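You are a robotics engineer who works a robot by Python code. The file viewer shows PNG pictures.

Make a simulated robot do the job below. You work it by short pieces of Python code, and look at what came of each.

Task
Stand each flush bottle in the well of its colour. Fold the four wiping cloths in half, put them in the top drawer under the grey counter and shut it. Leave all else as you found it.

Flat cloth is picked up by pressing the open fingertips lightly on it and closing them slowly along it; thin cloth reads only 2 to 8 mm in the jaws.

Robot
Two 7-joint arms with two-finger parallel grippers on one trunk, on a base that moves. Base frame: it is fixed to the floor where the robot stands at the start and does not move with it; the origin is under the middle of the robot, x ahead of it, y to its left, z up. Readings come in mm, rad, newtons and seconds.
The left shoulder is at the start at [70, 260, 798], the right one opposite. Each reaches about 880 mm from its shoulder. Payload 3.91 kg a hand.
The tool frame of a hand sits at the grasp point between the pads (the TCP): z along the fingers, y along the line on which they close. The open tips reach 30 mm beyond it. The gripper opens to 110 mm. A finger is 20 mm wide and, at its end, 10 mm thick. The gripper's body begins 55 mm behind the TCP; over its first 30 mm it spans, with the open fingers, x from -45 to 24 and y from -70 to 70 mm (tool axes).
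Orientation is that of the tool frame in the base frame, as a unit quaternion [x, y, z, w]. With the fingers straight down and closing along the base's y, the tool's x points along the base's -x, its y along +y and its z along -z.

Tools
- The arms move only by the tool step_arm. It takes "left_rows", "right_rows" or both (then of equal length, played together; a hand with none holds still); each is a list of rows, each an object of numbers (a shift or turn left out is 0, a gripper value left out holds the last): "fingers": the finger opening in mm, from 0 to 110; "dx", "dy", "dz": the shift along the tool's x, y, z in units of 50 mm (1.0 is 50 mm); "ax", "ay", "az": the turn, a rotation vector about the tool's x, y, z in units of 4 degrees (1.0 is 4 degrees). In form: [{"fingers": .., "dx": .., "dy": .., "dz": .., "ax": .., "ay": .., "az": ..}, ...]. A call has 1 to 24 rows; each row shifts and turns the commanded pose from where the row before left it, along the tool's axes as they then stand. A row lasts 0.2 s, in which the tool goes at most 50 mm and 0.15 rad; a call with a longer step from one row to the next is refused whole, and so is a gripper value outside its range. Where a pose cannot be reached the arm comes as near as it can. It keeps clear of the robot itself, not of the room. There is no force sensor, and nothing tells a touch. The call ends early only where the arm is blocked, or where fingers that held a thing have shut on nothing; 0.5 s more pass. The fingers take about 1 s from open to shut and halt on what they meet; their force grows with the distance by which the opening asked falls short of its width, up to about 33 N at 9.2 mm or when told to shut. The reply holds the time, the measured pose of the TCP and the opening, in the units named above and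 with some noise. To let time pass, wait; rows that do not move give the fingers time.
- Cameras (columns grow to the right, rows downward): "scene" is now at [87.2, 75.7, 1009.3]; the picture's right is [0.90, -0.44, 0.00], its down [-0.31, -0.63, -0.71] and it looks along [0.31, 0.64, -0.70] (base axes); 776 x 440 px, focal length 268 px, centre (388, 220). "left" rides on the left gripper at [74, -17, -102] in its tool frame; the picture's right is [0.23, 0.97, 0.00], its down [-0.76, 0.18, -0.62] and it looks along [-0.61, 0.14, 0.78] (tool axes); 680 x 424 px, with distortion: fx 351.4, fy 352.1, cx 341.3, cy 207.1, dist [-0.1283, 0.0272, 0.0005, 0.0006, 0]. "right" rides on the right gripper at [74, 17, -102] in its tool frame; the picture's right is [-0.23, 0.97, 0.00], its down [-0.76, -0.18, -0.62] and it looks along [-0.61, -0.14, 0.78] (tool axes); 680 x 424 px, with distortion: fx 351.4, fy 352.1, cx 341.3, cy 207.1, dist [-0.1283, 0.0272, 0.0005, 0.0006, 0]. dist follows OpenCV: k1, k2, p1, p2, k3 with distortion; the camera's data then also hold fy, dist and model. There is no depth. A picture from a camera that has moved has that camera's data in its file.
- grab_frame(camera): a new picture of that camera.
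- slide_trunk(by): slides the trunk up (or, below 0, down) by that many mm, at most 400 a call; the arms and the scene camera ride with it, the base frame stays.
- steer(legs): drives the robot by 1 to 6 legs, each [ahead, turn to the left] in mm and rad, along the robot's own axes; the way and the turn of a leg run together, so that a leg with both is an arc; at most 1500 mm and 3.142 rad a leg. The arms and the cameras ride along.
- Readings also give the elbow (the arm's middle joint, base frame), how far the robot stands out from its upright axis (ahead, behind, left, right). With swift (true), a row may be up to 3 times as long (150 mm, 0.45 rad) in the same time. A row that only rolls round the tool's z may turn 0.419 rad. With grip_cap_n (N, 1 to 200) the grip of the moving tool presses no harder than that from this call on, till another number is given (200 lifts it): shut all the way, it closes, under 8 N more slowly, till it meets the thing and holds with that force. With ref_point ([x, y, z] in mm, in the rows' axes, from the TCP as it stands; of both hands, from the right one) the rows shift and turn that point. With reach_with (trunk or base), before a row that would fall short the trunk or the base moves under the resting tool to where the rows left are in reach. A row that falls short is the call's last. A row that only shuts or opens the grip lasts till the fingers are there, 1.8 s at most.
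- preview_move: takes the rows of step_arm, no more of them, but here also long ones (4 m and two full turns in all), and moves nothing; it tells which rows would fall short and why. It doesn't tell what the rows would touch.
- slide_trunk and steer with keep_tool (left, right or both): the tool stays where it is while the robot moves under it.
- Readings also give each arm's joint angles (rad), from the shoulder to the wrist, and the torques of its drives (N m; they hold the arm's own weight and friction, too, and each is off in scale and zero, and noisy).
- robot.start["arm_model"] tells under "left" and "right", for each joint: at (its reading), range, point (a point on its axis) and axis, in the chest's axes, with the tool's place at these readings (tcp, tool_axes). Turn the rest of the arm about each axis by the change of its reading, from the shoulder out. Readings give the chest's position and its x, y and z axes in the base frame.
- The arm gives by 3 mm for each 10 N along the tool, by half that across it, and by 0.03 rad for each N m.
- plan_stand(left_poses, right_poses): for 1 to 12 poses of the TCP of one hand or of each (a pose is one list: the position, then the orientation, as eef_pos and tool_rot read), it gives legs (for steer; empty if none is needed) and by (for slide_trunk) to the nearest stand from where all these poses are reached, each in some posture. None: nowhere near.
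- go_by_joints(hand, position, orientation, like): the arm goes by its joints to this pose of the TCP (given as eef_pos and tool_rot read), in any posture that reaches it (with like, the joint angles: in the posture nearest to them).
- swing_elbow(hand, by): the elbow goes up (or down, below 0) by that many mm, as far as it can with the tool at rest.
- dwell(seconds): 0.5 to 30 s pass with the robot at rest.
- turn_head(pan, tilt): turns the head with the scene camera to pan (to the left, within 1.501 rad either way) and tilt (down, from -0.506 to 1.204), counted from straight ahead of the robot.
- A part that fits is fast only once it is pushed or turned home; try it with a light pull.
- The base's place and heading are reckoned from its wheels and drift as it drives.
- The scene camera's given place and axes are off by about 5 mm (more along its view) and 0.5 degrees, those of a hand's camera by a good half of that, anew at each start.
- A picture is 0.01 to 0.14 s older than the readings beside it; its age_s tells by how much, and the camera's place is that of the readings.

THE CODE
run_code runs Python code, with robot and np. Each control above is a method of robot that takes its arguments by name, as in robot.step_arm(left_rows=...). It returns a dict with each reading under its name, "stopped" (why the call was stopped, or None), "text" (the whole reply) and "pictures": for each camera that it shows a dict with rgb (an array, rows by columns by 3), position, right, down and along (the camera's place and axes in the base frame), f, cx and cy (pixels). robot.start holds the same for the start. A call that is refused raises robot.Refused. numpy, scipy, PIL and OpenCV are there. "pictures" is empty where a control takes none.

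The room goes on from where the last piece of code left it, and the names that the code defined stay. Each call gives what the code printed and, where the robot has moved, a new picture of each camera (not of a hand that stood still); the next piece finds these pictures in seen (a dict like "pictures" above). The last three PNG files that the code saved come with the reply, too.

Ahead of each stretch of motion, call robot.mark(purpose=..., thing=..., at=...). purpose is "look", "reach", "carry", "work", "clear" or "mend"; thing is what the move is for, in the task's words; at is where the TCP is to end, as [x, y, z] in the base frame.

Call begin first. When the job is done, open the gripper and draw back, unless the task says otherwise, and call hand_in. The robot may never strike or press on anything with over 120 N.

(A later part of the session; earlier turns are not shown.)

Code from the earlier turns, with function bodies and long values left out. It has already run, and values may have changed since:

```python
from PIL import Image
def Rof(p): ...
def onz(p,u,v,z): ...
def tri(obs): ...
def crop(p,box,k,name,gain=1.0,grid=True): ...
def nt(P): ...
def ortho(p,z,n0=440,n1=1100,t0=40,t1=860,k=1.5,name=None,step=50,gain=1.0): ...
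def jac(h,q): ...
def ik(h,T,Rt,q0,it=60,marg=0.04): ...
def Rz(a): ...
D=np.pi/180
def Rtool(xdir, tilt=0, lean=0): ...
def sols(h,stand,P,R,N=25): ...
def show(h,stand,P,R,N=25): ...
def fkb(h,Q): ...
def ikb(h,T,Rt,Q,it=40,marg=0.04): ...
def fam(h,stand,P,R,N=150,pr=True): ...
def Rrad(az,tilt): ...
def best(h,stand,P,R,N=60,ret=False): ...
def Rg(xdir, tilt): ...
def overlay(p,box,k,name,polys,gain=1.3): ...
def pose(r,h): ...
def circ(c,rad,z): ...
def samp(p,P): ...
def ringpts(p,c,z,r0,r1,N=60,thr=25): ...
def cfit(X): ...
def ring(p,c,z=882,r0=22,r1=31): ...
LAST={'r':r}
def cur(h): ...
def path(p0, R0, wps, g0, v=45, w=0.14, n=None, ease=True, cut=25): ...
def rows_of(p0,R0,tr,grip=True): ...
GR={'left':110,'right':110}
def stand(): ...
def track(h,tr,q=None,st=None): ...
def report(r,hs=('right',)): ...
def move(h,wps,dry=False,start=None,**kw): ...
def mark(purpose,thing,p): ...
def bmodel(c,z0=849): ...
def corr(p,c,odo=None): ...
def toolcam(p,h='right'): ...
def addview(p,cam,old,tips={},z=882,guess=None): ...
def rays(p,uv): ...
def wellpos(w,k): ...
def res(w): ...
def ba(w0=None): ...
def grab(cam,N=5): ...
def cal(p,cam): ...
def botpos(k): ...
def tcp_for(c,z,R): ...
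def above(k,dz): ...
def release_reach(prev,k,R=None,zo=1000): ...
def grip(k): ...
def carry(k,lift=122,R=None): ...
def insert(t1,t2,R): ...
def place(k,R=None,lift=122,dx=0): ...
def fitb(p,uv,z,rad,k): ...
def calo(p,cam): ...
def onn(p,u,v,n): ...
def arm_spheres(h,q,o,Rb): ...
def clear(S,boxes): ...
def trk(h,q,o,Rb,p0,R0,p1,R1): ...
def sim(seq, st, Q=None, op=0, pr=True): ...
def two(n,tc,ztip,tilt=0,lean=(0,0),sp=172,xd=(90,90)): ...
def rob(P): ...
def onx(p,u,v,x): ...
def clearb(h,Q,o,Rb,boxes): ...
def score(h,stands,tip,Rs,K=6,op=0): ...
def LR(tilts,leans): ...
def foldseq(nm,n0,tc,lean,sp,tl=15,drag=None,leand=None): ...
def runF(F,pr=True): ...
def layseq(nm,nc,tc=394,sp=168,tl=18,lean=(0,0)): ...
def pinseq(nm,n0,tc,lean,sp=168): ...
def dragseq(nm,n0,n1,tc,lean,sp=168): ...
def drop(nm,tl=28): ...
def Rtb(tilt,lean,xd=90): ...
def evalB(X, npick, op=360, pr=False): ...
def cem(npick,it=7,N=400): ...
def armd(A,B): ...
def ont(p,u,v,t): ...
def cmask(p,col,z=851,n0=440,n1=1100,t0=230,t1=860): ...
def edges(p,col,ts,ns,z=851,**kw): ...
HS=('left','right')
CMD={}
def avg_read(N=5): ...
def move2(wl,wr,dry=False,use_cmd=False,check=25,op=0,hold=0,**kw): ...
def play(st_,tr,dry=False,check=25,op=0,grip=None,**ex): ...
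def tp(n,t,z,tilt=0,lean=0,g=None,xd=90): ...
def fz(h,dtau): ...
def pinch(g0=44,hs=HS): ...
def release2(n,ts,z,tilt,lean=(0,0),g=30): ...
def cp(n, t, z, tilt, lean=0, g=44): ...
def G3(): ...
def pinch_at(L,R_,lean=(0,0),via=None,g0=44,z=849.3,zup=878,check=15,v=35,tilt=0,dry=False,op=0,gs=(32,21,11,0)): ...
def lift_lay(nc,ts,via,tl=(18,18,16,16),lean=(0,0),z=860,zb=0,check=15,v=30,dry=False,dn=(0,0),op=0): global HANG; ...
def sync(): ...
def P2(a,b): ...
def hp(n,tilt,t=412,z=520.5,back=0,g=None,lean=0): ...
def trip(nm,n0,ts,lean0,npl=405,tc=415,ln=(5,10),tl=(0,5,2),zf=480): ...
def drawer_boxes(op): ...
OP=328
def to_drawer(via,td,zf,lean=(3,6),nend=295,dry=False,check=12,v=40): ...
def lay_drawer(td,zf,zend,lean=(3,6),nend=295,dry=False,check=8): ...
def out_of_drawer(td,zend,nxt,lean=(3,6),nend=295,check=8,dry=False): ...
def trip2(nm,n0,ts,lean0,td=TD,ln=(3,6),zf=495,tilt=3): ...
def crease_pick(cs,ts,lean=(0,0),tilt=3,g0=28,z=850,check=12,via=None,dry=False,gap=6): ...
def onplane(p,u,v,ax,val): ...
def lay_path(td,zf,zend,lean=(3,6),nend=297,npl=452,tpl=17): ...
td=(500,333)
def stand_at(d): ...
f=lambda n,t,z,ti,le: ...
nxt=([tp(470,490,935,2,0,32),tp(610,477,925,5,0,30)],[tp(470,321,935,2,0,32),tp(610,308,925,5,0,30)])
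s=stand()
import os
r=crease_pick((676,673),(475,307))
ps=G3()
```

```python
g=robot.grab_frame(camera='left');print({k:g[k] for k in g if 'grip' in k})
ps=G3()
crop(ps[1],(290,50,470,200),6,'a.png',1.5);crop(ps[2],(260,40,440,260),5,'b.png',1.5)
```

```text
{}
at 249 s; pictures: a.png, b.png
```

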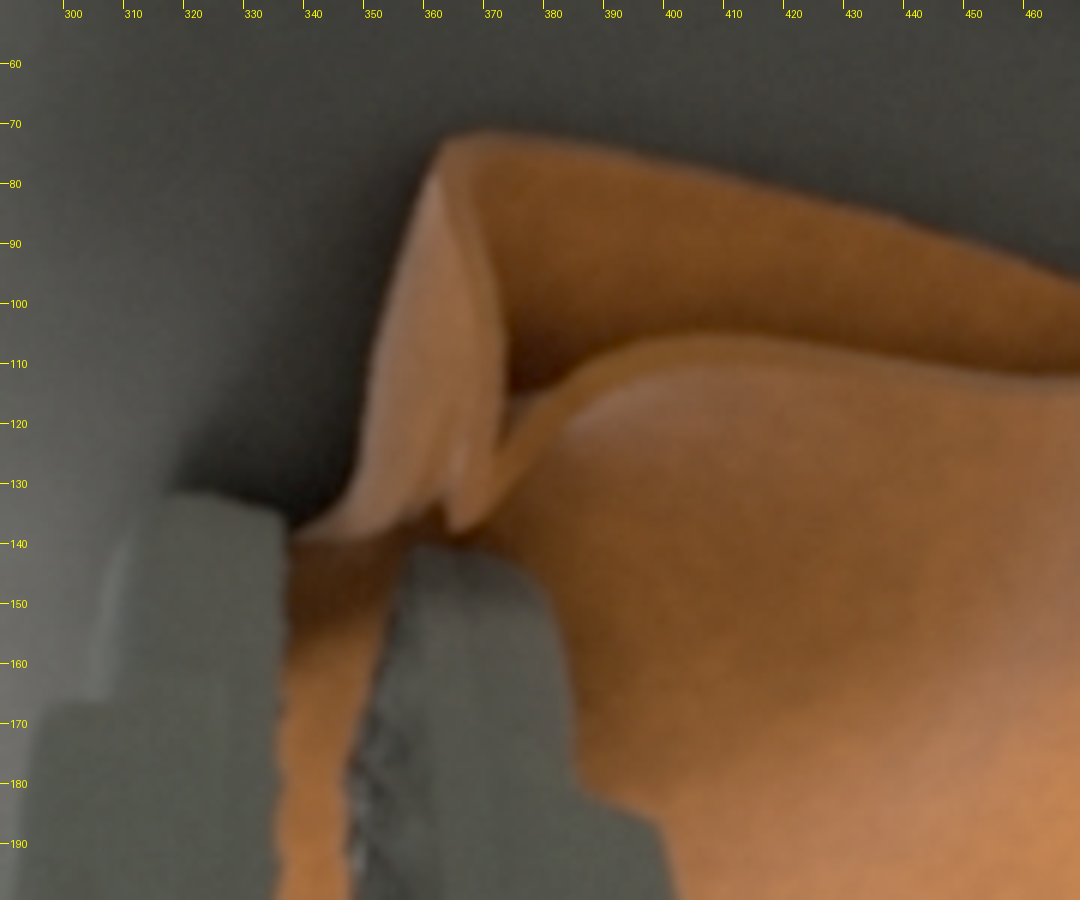

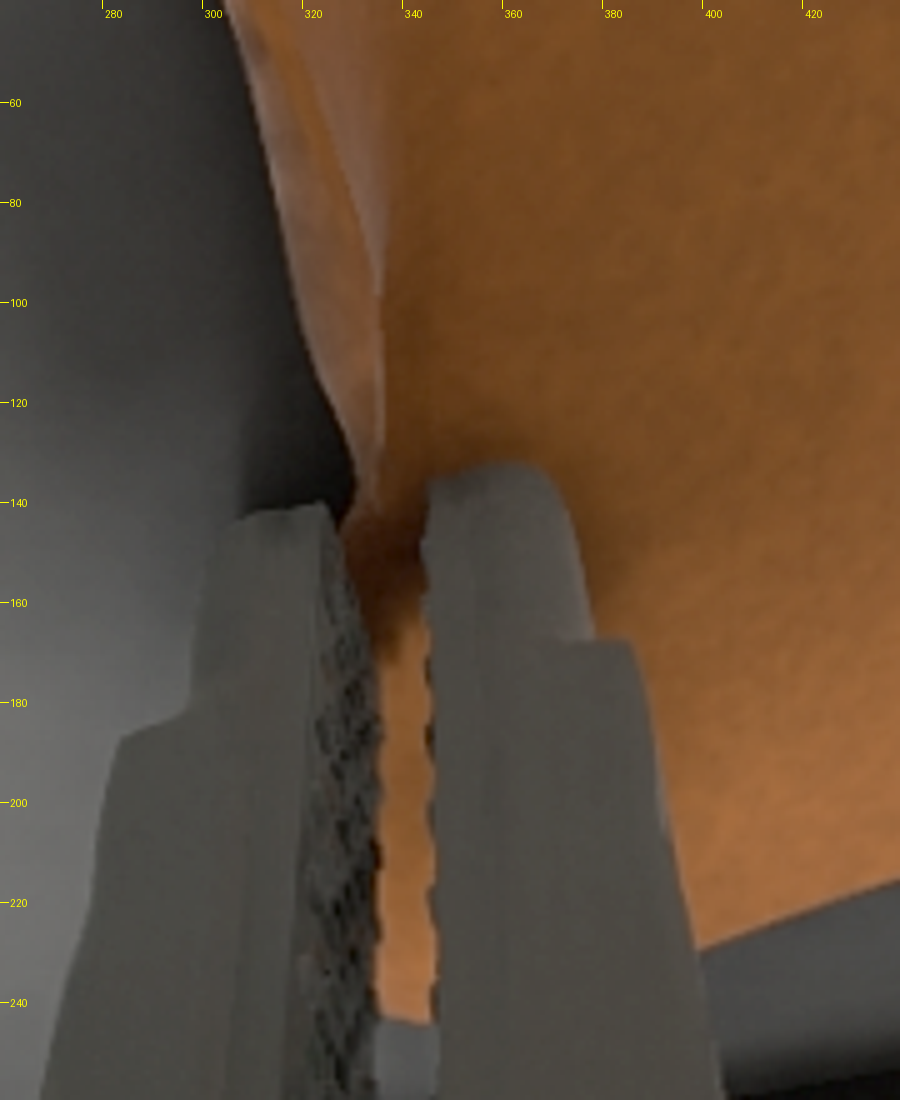

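```python
mark('carry','orange wiping cloth',(700,391,1020))
tr={}
for h,n0,t0 in(('left',695,475),('right',692,307)):
    tr[h]=[(*tp(n0+dn,t0,z,ti)[:2],0) for dn,z,ti in((0,853,3),(0,857,3),(1,864,4),(3,876,5),(5,886,6))]
r=play({h:CMD[h] for h in HS},tr,check=12,op=OP)
ps=G3()
crop(ps[0],(330,130,500,250),6,'c.png',1.2)
```

```text
5 rows left: ik True clear (83, 'counter10') q [1.8, -0.1, -2.1, 1.0, -1.2, 0.4, 0.7] right: ik True clear (41, 'bottles10') q [1.9, 0.2, -2.1, 1.6, -1.1, 0.3, -1.3] arms 24 
left t=250.9 [696.8 474.3 916. ] grip 7.0 q [1.81, -0.09, -2.07, 0.98, -1.17, 0.42, 0.69] elbow [ 437.   535.8 1222. ]
right t=250.9 [693.6 306.6 916.1] grip 1.9 q [1.92, 0.17, -2.08, 1.57, -1.15, 0.24, -1.32] elbow [ 639.6   82.6 1262. ]
   left err [-0.1 -0.7  0.2] 0.002 tip z 886.2 tau [26.14, 2.48, 3.88, -4.76]
   right err [-0.3 -0.4  0.3] 0.004 tip z 886.3 tau [23.13, 0.62, 7.32, -2.25]
at 251 s; pictures: scene, right, left, c.png
```

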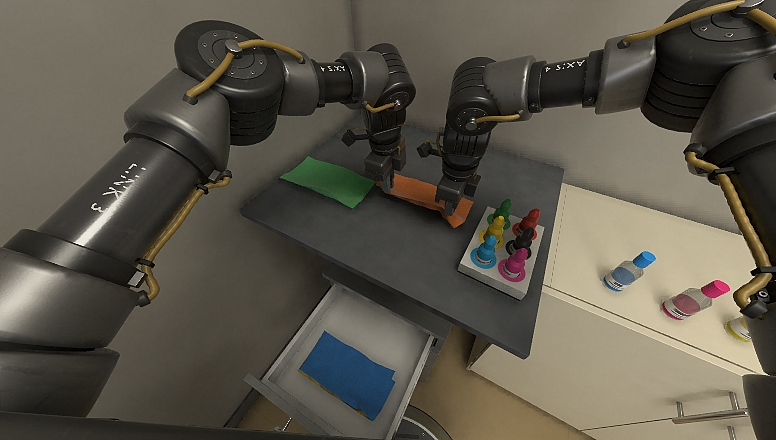

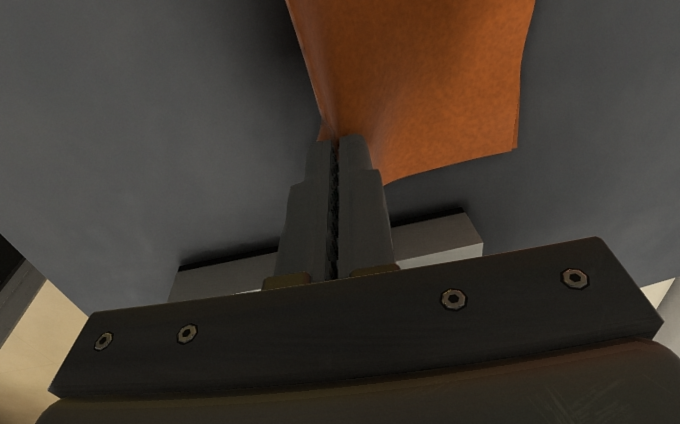

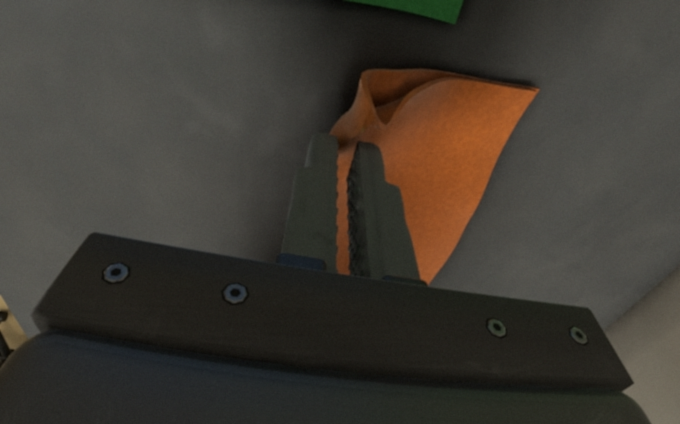

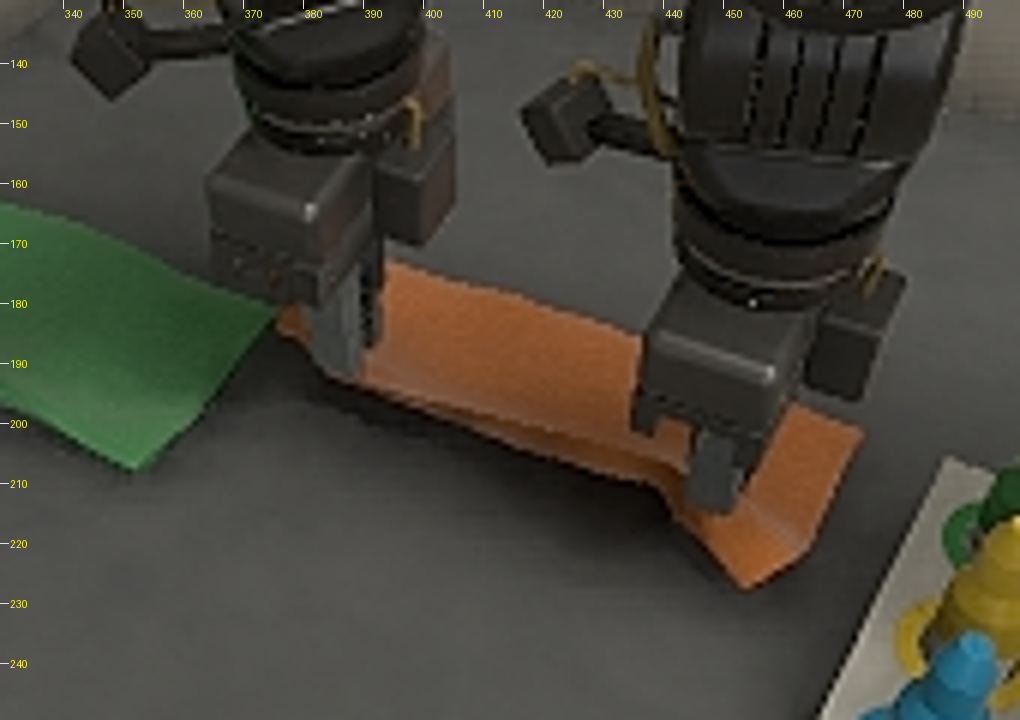

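```python
for nm,u,v in[('corner',453.5,227.5),('ridge',463,219),('far',473,201.5),('mid crease',437,210),('mid ridge',437,204),('crease2',410,201),('ridge2',410,198)]:
    print(nm,[np.round(nt(onz(ps[0],u,v,z))).tolist() for z in(853,863,873,883)])
crop(ps[2],(260,40,440,260),5,'b.png',1.5);crop(ps[1],(290,40,470,200),6,'a.png',1.5)
```

```text
corner [[683.0, 284.0, 853.0], [674.0, 283.0, 863.0], [665.0, 282.0, 873.0], [656.0, 281.0, 883.0]]
ridge [[720.0, 273.0, 853.0], [711.0, 272.0, 863.0], [701.0, 271.0, 873.0], [692.0, 270.0, 883.0]]
far [[793.0, 268.0, 853.0], [782.0, 268.0, 863.0], [771.0, 267.0, 873.0], [760.0, 266.0, 883.0]]
mid crease [[719.0, 341.0, 853.0], [709.0, 339.0, 863.0], [700.0, 336.0, 873.0], [690.0, 334.0, 883.0]]
mid ridge [[739.0, 349.0, 853.0], [729.0, 346.0, 863.0], [719.0, 344.0, 873.0], [709.0, 342.0, 883.0]]
crease2 [[716.0, 416.0, 853.0], [706.0, 412.0, 863.0], [697.0, 409.0, 873.0], [687.0, 405.0, 883.0]]
ridge2 [[726.0, 421.0, 853.0], [716.0, 417.0, 863.0], [707.0, 413.0, 873.0], [697.0, 409.0, 883.0]]
at 251 s; pictures: b.png, a.png
```

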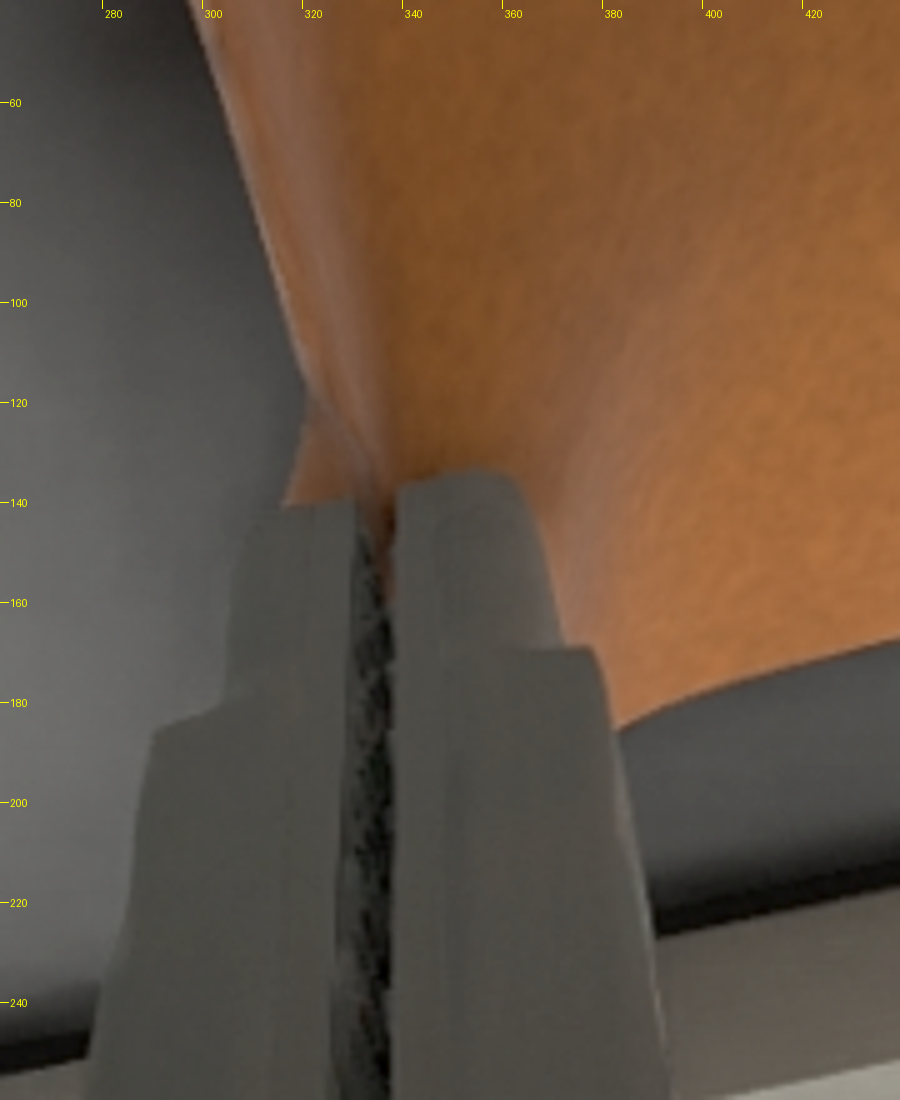

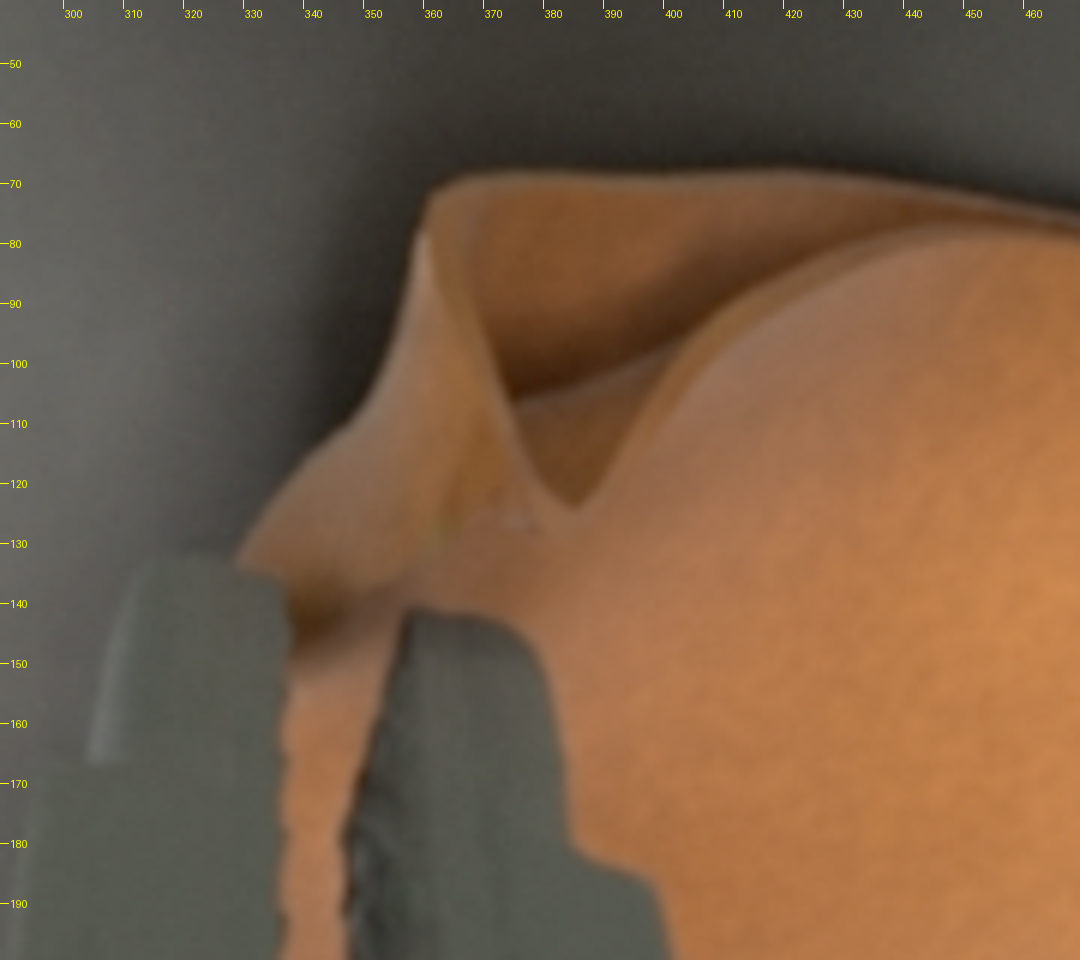

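```python
mark('mend','orange wiping cloth',(680,307,900))
seq=[(694,874,6,0),(689,863,6,0),(686,859,6,0),(685,859,6,16),(684,860,6,30),(684,861,6,30),(683,872,7,30),(682,880,8,30)]
tr={'right':[(*tp(n_,307,z,ti)[:2],g) for n_,z,ti,g in seq]}
r=play({'right':CMD['right']},tr,check=12,op=OP)
ps=G3()
crop(ps[0],(360,150,500,250),7,'c.png',1.2)
print(edges(ps[2],'orange',[275,290,308,330],[690,720,760,790],z=855))
print(edges(ps[0],'orange',[275,290,308,330,350,390],[690,720,760,790],z=855))
```

```text
8 rows right: ik True clear (41, 'bottles10') q [1.9, 0.2, -2.1, 1.6, -1.2, 0.2, -1.2]  
STOPPED stopped in row 6 (left hand): the held thing left the tool; the commanded pose is now the measured one
right t=252.4 [680.8 306.7 890.3] grip 30.0 q [1.88, 0.16, -2.08, 1.61, -1.13, 0.18, -1.28] elbow [ 643.5   87.5 1246. ]
   right err [  2.9  -0.3 -19.4] 0.033 tip z 860.5 tau [22.41, -0.02, 7.89, -1.79]
({'t275': (670, 790), 't290': (672, 790), 't308': (676, 790), 't330': (674, 792)}, {'n690': (262, 368), 'n720': (270, 360), 'n760': (268, 352), 'n790': (270, 346)})
({'t275': (676, 756), 't290': (670, 754), 't308': None, 't330': (682, 704), 't350': (684, 698), 't390': (680, 804)}, {'n690': (272, 518), 'n720': (266, 516), 'n760': (366, 496), 'n790': (366, 510)})
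at 252 s; pictures: scene, right, left, c.png
```

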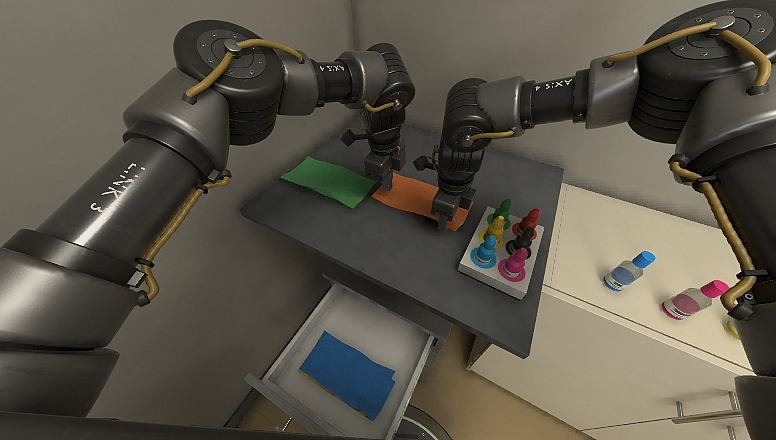

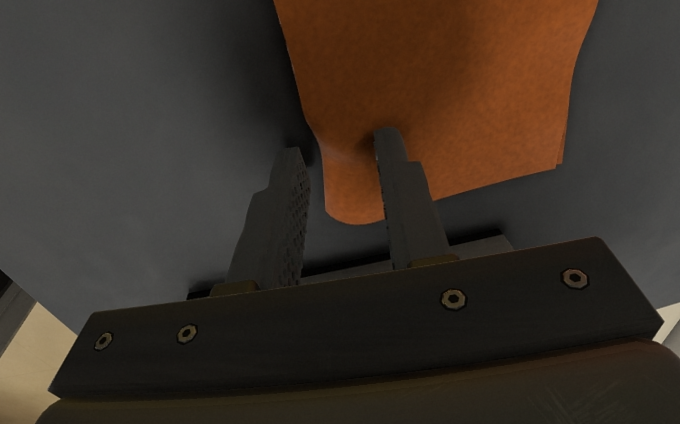

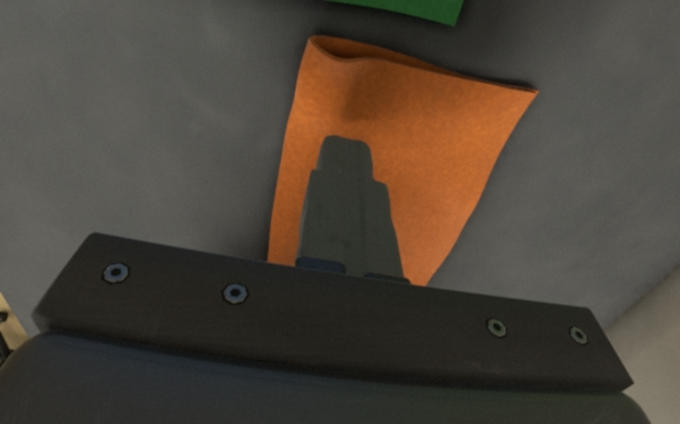

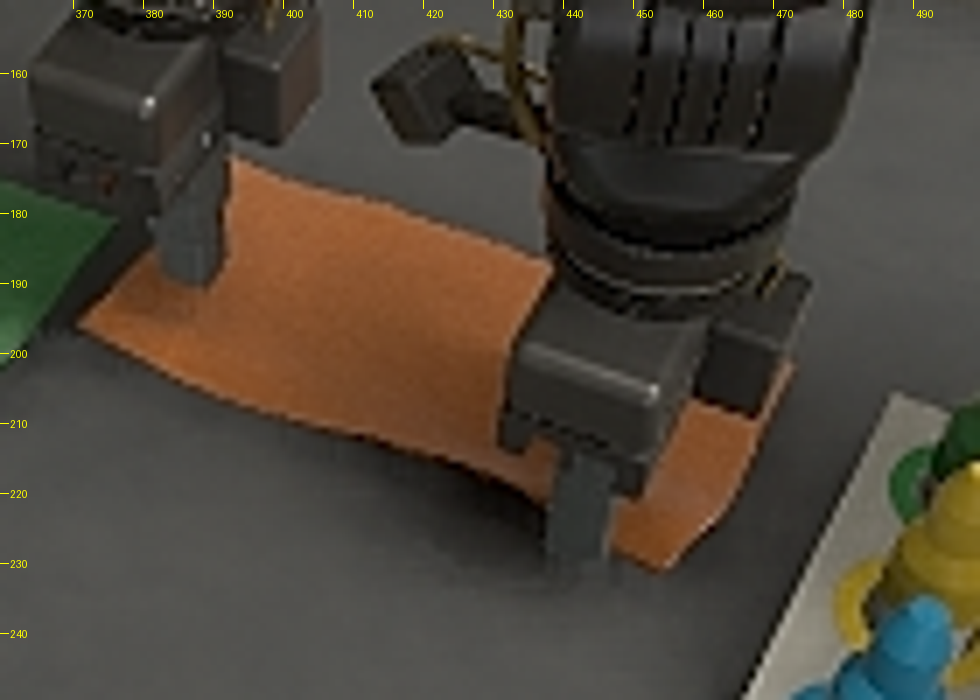

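```python
import linecache
ks=[k for k in linecache.cache if not k.endswith('.py')]
print(ks[-40:])
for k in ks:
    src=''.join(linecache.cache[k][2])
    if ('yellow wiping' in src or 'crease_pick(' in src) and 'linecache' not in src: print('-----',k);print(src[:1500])
crop(ps[1],(270,20,450,170),6,'a.png',1.4);crop(ps[2],(260,60,440,260),5,'b.png',1.4)
```

```text
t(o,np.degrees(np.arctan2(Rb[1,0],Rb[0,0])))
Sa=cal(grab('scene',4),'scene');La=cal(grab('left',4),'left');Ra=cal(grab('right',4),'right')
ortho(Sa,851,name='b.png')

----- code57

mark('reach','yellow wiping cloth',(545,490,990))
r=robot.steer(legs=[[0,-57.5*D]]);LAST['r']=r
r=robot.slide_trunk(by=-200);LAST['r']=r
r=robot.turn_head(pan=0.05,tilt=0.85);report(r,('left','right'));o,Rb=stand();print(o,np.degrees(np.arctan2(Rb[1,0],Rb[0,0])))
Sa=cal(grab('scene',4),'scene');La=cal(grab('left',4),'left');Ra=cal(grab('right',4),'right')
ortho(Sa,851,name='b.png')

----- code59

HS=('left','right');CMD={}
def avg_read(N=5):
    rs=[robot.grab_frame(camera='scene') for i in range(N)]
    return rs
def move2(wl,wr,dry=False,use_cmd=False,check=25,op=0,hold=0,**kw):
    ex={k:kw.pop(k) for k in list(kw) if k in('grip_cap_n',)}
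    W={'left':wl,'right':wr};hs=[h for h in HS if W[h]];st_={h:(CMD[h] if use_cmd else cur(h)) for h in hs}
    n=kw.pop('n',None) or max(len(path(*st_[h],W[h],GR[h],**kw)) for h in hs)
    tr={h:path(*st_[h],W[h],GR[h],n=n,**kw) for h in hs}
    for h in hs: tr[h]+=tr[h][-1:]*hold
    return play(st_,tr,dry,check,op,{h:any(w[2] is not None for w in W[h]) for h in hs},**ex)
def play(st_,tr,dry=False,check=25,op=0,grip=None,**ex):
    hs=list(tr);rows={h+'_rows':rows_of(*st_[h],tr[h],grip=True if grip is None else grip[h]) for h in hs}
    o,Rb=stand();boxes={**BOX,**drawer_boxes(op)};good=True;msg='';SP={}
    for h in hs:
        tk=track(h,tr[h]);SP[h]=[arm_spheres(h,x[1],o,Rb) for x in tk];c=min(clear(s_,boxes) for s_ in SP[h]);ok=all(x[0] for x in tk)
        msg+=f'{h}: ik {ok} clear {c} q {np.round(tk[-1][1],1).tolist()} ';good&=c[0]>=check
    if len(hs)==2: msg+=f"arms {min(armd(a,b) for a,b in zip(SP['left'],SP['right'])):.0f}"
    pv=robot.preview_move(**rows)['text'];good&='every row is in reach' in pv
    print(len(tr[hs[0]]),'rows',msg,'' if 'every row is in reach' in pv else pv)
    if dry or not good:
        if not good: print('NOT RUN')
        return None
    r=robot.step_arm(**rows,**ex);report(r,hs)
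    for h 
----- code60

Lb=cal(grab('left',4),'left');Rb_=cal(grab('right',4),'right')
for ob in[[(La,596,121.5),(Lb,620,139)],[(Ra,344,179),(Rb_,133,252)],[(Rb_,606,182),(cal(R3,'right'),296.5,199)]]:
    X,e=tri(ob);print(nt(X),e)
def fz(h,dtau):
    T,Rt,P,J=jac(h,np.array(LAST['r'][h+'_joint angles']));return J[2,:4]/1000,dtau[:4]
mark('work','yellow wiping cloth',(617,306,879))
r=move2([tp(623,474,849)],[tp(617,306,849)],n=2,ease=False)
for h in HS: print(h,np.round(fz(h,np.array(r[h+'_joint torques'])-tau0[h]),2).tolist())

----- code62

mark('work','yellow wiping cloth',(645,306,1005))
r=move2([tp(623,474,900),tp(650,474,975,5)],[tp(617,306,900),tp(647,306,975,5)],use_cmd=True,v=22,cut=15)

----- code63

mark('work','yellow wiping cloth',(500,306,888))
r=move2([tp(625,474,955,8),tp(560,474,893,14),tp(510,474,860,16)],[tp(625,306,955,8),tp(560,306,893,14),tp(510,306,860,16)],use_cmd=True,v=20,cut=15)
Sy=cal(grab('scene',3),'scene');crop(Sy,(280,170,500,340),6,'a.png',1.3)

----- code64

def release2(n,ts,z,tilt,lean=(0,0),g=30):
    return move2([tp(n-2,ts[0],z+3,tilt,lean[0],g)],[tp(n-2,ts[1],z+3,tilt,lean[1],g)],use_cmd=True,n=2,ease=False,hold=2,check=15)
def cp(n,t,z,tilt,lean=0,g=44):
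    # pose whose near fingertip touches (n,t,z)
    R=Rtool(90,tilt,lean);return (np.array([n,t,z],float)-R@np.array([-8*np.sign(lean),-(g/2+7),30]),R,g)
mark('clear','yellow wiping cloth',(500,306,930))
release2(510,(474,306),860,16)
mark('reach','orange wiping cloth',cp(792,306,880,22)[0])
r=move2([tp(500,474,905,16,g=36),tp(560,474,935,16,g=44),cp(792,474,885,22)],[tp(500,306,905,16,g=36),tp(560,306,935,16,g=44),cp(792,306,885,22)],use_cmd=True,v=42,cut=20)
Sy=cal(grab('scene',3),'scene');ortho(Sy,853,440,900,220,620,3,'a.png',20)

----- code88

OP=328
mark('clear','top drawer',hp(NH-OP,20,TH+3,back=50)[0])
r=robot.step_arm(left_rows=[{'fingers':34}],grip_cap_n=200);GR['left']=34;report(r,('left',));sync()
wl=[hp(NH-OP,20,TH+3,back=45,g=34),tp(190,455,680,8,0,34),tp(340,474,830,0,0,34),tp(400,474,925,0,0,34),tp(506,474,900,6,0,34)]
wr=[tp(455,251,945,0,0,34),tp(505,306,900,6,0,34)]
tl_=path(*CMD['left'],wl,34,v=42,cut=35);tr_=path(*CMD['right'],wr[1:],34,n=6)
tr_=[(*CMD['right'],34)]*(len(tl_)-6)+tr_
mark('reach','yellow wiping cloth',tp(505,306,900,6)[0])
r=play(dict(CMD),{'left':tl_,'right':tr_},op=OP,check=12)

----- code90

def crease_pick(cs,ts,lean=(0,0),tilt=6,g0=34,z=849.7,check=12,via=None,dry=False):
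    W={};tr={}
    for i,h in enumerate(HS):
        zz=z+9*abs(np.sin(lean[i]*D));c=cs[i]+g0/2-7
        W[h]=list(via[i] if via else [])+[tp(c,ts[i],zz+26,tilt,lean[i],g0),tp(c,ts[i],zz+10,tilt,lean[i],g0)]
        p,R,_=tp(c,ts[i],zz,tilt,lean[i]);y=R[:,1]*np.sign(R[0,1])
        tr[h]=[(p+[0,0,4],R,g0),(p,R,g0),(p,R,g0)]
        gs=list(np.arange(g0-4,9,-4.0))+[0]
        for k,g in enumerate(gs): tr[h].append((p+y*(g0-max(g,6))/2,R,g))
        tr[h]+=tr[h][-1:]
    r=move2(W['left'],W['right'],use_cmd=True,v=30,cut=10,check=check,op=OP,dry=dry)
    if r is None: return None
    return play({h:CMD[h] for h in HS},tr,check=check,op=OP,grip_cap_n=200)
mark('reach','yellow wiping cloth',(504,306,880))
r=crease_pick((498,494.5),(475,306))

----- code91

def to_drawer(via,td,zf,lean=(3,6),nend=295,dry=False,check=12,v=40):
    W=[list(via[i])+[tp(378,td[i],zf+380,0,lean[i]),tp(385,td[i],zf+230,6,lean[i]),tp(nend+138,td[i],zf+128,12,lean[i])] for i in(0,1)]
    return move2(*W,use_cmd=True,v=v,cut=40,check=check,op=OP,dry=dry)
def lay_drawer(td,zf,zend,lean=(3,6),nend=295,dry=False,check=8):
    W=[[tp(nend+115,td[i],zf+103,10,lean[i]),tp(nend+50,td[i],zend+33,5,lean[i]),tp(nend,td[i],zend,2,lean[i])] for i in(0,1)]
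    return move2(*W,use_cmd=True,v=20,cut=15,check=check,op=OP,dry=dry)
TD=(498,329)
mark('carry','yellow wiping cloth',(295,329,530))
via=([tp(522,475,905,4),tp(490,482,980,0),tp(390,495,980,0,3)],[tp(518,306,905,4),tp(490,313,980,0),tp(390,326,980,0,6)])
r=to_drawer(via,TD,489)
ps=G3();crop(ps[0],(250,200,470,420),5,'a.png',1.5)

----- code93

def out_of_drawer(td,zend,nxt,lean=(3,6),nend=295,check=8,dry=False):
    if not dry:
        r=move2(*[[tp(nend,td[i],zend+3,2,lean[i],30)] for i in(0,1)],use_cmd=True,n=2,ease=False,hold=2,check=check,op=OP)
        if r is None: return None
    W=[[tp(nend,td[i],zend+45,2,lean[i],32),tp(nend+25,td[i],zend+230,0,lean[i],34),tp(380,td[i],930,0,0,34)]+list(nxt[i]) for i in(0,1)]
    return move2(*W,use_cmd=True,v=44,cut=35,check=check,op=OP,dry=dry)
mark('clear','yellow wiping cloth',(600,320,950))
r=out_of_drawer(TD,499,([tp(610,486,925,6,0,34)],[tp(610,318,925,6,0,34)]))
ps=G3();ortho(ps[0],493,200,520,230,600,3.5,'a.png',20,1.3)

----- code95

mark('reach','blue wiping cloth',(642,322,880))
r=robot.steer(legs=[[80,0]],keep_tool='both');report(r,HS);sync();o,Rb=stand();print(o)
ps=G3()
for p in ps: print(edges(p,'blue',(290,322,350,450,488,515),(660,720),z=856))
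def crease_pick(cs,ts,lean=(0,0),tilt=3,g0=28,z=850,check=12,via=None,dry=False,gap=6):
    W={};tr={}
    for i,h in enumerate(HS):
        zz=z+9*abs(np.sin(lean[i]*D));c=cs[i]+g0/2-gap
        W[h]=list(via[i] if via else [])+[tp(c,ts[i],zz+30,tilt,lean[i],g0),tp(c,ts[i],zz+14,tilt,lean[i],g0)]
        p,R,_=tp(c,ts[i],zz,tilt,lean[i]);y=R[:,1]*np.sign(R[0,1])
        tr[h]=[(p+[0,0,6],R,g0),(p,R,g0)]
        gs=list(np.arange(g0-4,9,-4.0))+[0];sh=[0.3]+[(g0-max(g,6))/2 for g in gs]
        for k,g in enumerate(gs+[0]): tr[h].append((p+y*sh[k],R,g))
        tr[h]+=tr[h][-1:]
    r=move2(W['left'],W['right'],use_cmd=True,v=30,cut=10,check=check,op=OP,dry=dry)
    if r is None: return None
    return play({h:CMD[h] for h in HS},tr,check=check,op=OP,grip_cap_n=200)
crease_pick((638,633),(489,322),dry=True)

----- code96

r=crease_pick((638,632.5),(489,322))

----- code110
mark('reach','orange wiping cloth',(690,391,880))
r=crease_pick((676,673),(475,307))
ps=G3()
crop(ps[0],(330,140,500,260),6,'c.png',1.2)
at 252 s; pictures: a.png, b.png
```

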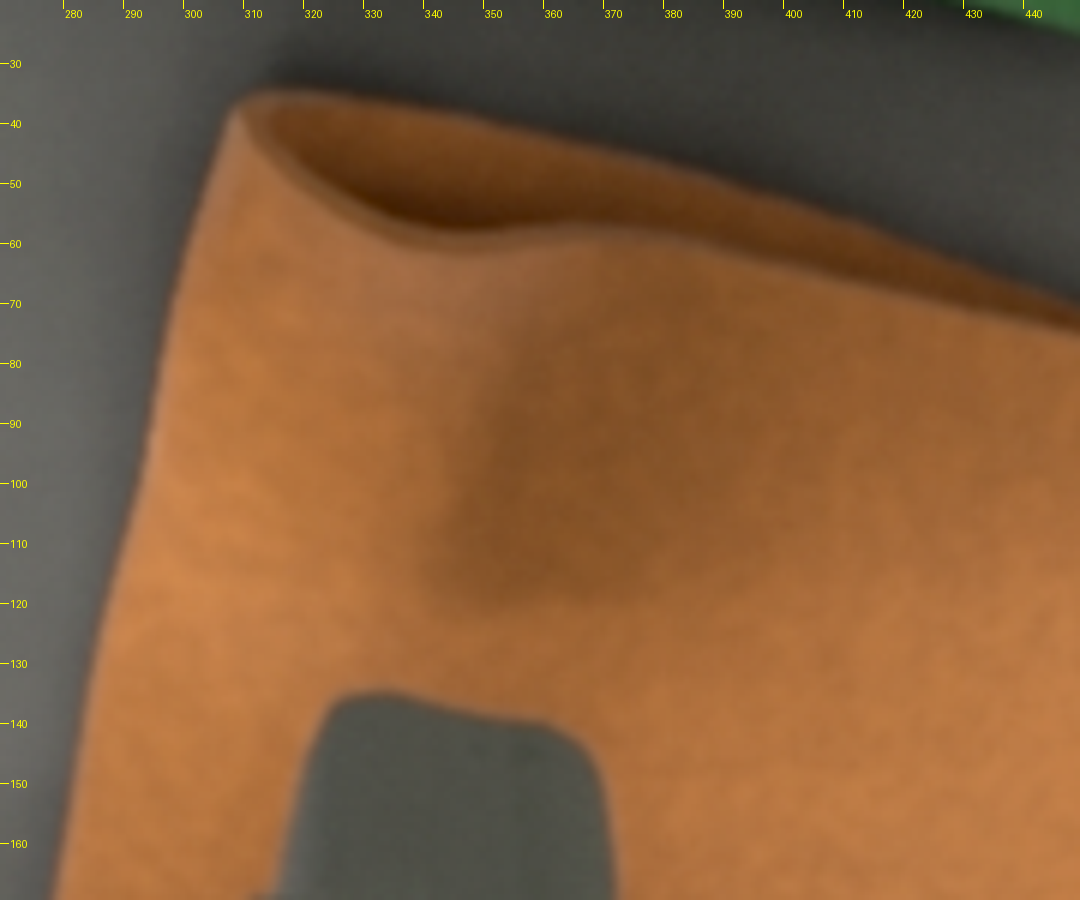

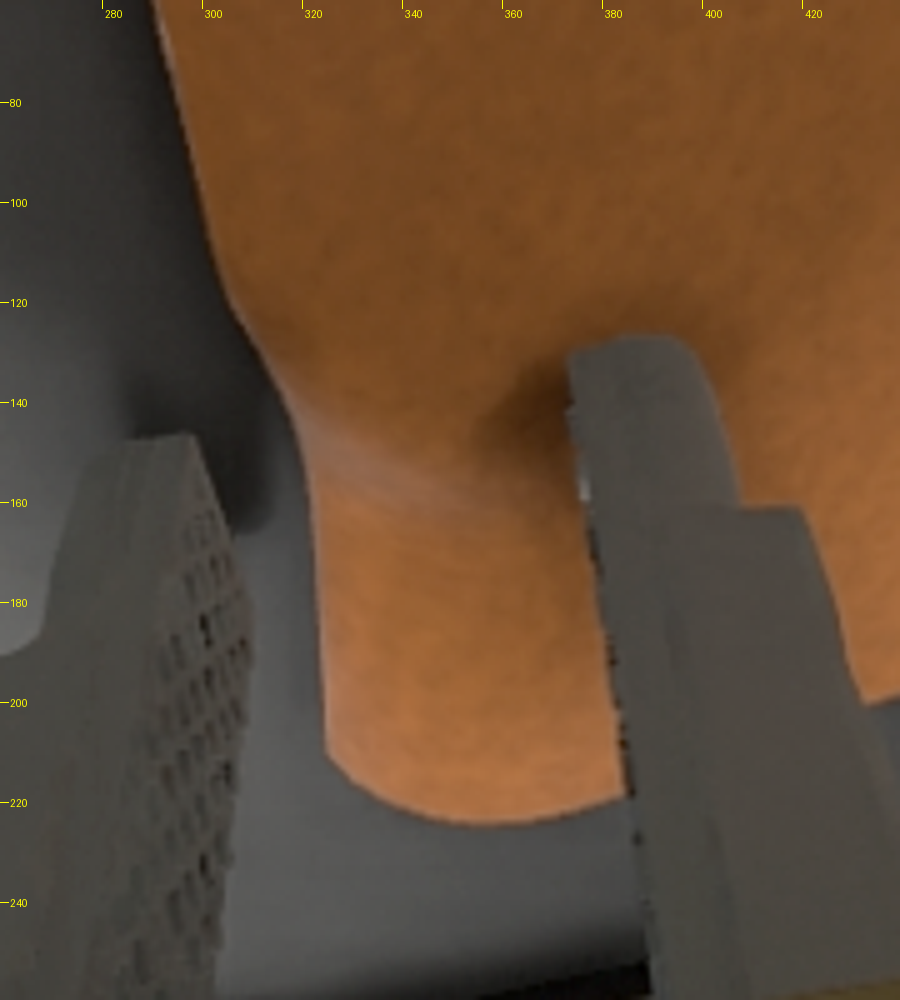

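```python
ps=G3()
for z in(852,857):
    for p in ps: print(z,edges(p,'orange',[275,290,300,307,318,330,390,450,465,475,485,500,510],[690,760],z=z))
for h in HS: print(h,cur(h)[0]+30*cur(h)[1][:,2])
X,e=tri([(ps[0],371,196),(ps[1],309,38)]);print('L nose',nt(X),e)
X,e=tri([(ps[0],454,231),(ps[2],325,211)]);print('R nose',nt(X),e)
r=robot.grab_frame(camera='scene');print([k for k in r]); print([k for k in LAST['r']])
```

```text
852 ({'t275': (678, 758), 't290': (672, 758), 't300': (676, 756), 't307': None, 't318': None, 't330': (684, 708), 't390': (684, 808), 't450': (672, 808), 't465': (672, 804), 't475': (674, 804), 't485': (676, 802), 't500': (678, 804), 't510': (678, 806)}, {'n690': (274, 520), 'n760': (268, 496)})
852 ({'t275': None, 't290': None, 't300': None, 't307': None, 't318': None, 't330': None, 't390': (676, 806), 't450': (676, 804), 't465': (676, 802), 't475': (678, 802), 't485': (678, 802), 't500': (678, 802), 't510': (680, 804)}, {'n690': (364, 516), 'n760': (400, 514)})
852 ({'t275': (668, 792), 't290': (672, 792), 't300': (674, 792), 't307': (674, 792), 't318': (674, 792), 't330': (672, 796), 't390': None, 't450': None, 't465': None, 't475': None, 't485': None, 't500': None, 't510': None}, {'n690': (260, 366), 'n760': (266, 352)})
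857 ({'t275': (674, 754), 't290': (668, 752), 't300': (674, 750), 't307': None, 't318': None, 't330': (680, 706), 't390': (678, 802), 't450': (668, 802), 't465': (668, 798), 't475': (670, 798), 't485': (672, 798), 't500': (674, 798), 't510': (676, 794)}, {'n690': (272, 516), 'n760': (364, 496)})
857 ({'t275': None, 't290': None, 't300': None, 't307': None, 't318': None, 't330': None, 't390': (676, 802), 't450': (676, 800), 't465': (676, 798), 't475': (676, 798), 't485': (678, 798), 't500': (678, 798), 't510': (678, 800)}, {'n690': (370, 518), 'n760': (398, 514)})
857 ({'t275': (670, 790), 't290': (672, 788), 't300': (674, 788), 't307': (674, 788), 't318': (674, 788), 't330': (674, 790), 't390': None, 't450': None, 't465': None, 't475': None, 't485': None, 't500': None, 't510': None}, {'n690': (264, 368), 'n760': (270, 352)})
left [699.3 475.1 887.1]
right [683.9 306.8 860.5]
L nose [680.1 515.2 856.1] [0.0, 0.0]
R nose [668.9 279.1 857.6] [0.1, 0.1]
['stopped', 'text', 'taken', 'pictures']
['stopped', 'text', 'time_s', 'left_eef_pos', 'left_tool_rot', 'left_grip_width', 'left_joint angles', 'left_joint torques', 'left_elbow', 'right_eef_pos', 'right_tool_rot', 'right_grip_width', 'right_joint angles', 'right_joint torques', 'right_elbow', "right joints allow a turn about the tool's z of", 'trunk travel left (down, up)', 'robot x, y, heading', 'stands out', 'chest position', 'chest axes', 'head pan, tilt', 'stopped in row 6 (left hand)', 'pictures']
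at 252 s; pictures: none, as the robot has not moved
```

```python
sync();GR['left']=0;GR['right']=30
def pinch_tr(c,t,lean=0,g0=34,gap=6,z=849.8):
    zz=z+9*abs(np.sin(lean*D));far=c-gap+g0;tr=[]
    def P(g,ti,dz=0,gc=None):
        p,R,_=tp(far-max(g,6)/2*np.cos(ti*D),t,zz+dz,ti,lean);return (p,R,g if gc is None else gc)
    tr=[P(g0,5.5,5),P(g0,5.5)]
    gs=list(np.arange(g0-4,9,-4.0))+[0,0];prev=g0
    for g in gs:
        ga=max(prev,6);ti=float(np.interp(ga,[6,12,20,28],[11,9.5,7.3,5.5]));tr.append(P(ga,ti,0,g));prev=g
    tr+=tr[-1:]
    return tr
mark('mend','orange wiping cloth',(695,391,880))
r=move2([tp(691,475,880,5.5,0,34),tp(688,475,862,5.5,0,34)],[tp(685,307,860.5,5.5,0,34)],use_cmd=True,n=4,cut=8,check=12,op=OP)
if r is not None:
    r=play({h:CMD[h] for h in HS},{'left':pinch_tr(677,475),'right':pinch_tr(674,307)},check=12,op=OP,grip_cap_n=200)
ps=G3()
crop(ps[1],(290,40,470,200),6,'a.png',1.5);crop(ps[2],(260,40,440,260),5,'b.png',1.5);crop(ps[0],(360,150,500,250),7,'c.png',1.2)
```

```text
4 rows left: ik True clear (89, 'counter16') q [1.8, -0.1, -2.1, 1.1, -1.2, 0.4, 0.7] right: ik True clear (41, 'bottles10') q [1.9, 0.2, -2.1, 1.6, -1.1, 0.2, -1.3] arms 28 
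left t=253.6 [685.2 474.5 891.3] grip 34.0 q [1.78, -0.05, -2.05, 1.05, -1.15, 0.36, 0.72] elbow [ 435.4  549.1 1209. ]
right t=253.6 [682.2 307.5 889.9] grip 32.9 q [1.87, 0.16, -2.08, 1.59, -1.13, 0.2, -1.29] elbow [ 642.9   88.8 1245. ]
   left err [ 0.  -0.5 -0.6] 0.004 tip z 861.4 tau [26.28, 2.35, 4.98, -3.62]
   right err [ 0.1  0.5 -0.5] 0.003 tip z 860.0 tau [22.14, 0.34, 7.99, -1.9]
11 rows left: ik True clear (69, 'counter16') q [1.8, -0.0, -2.0, 1.1, -1.1, 0.2, 0.8] right: ik True clear (40, 'rack10') q [1.9, 0.1, -2.1, 1.6, -1.1, 0.1, -1.3] arms 29 
left t=256.1 [692.8 474.  882.8] grip 7.4 q [1.75, -0.01, -2.02, 1.12, -1.09, 0.23, 0.76] elbow [ 431.9  563.1 1202. ]
right t=256.1 [690.  308.3 882.7] grip 4.1 q [1.87, 0.15, -2.1, 1.61, -1.12, 0.09, -1.26] elbow [ 643.   92. 1241.]
   left err [-3.5 -1.   3.6] 0.002 tip z 853.3 tau [23.0, 1.84, 4.61, -3.77]
   right err [-3.3  1.3  3.5] 0.010 tip z 853.2 tau [20.8, 2.69, 4.69, -2.1]
at 256 s; pictures: scene, right, left, a.png, b.png, c.png
```

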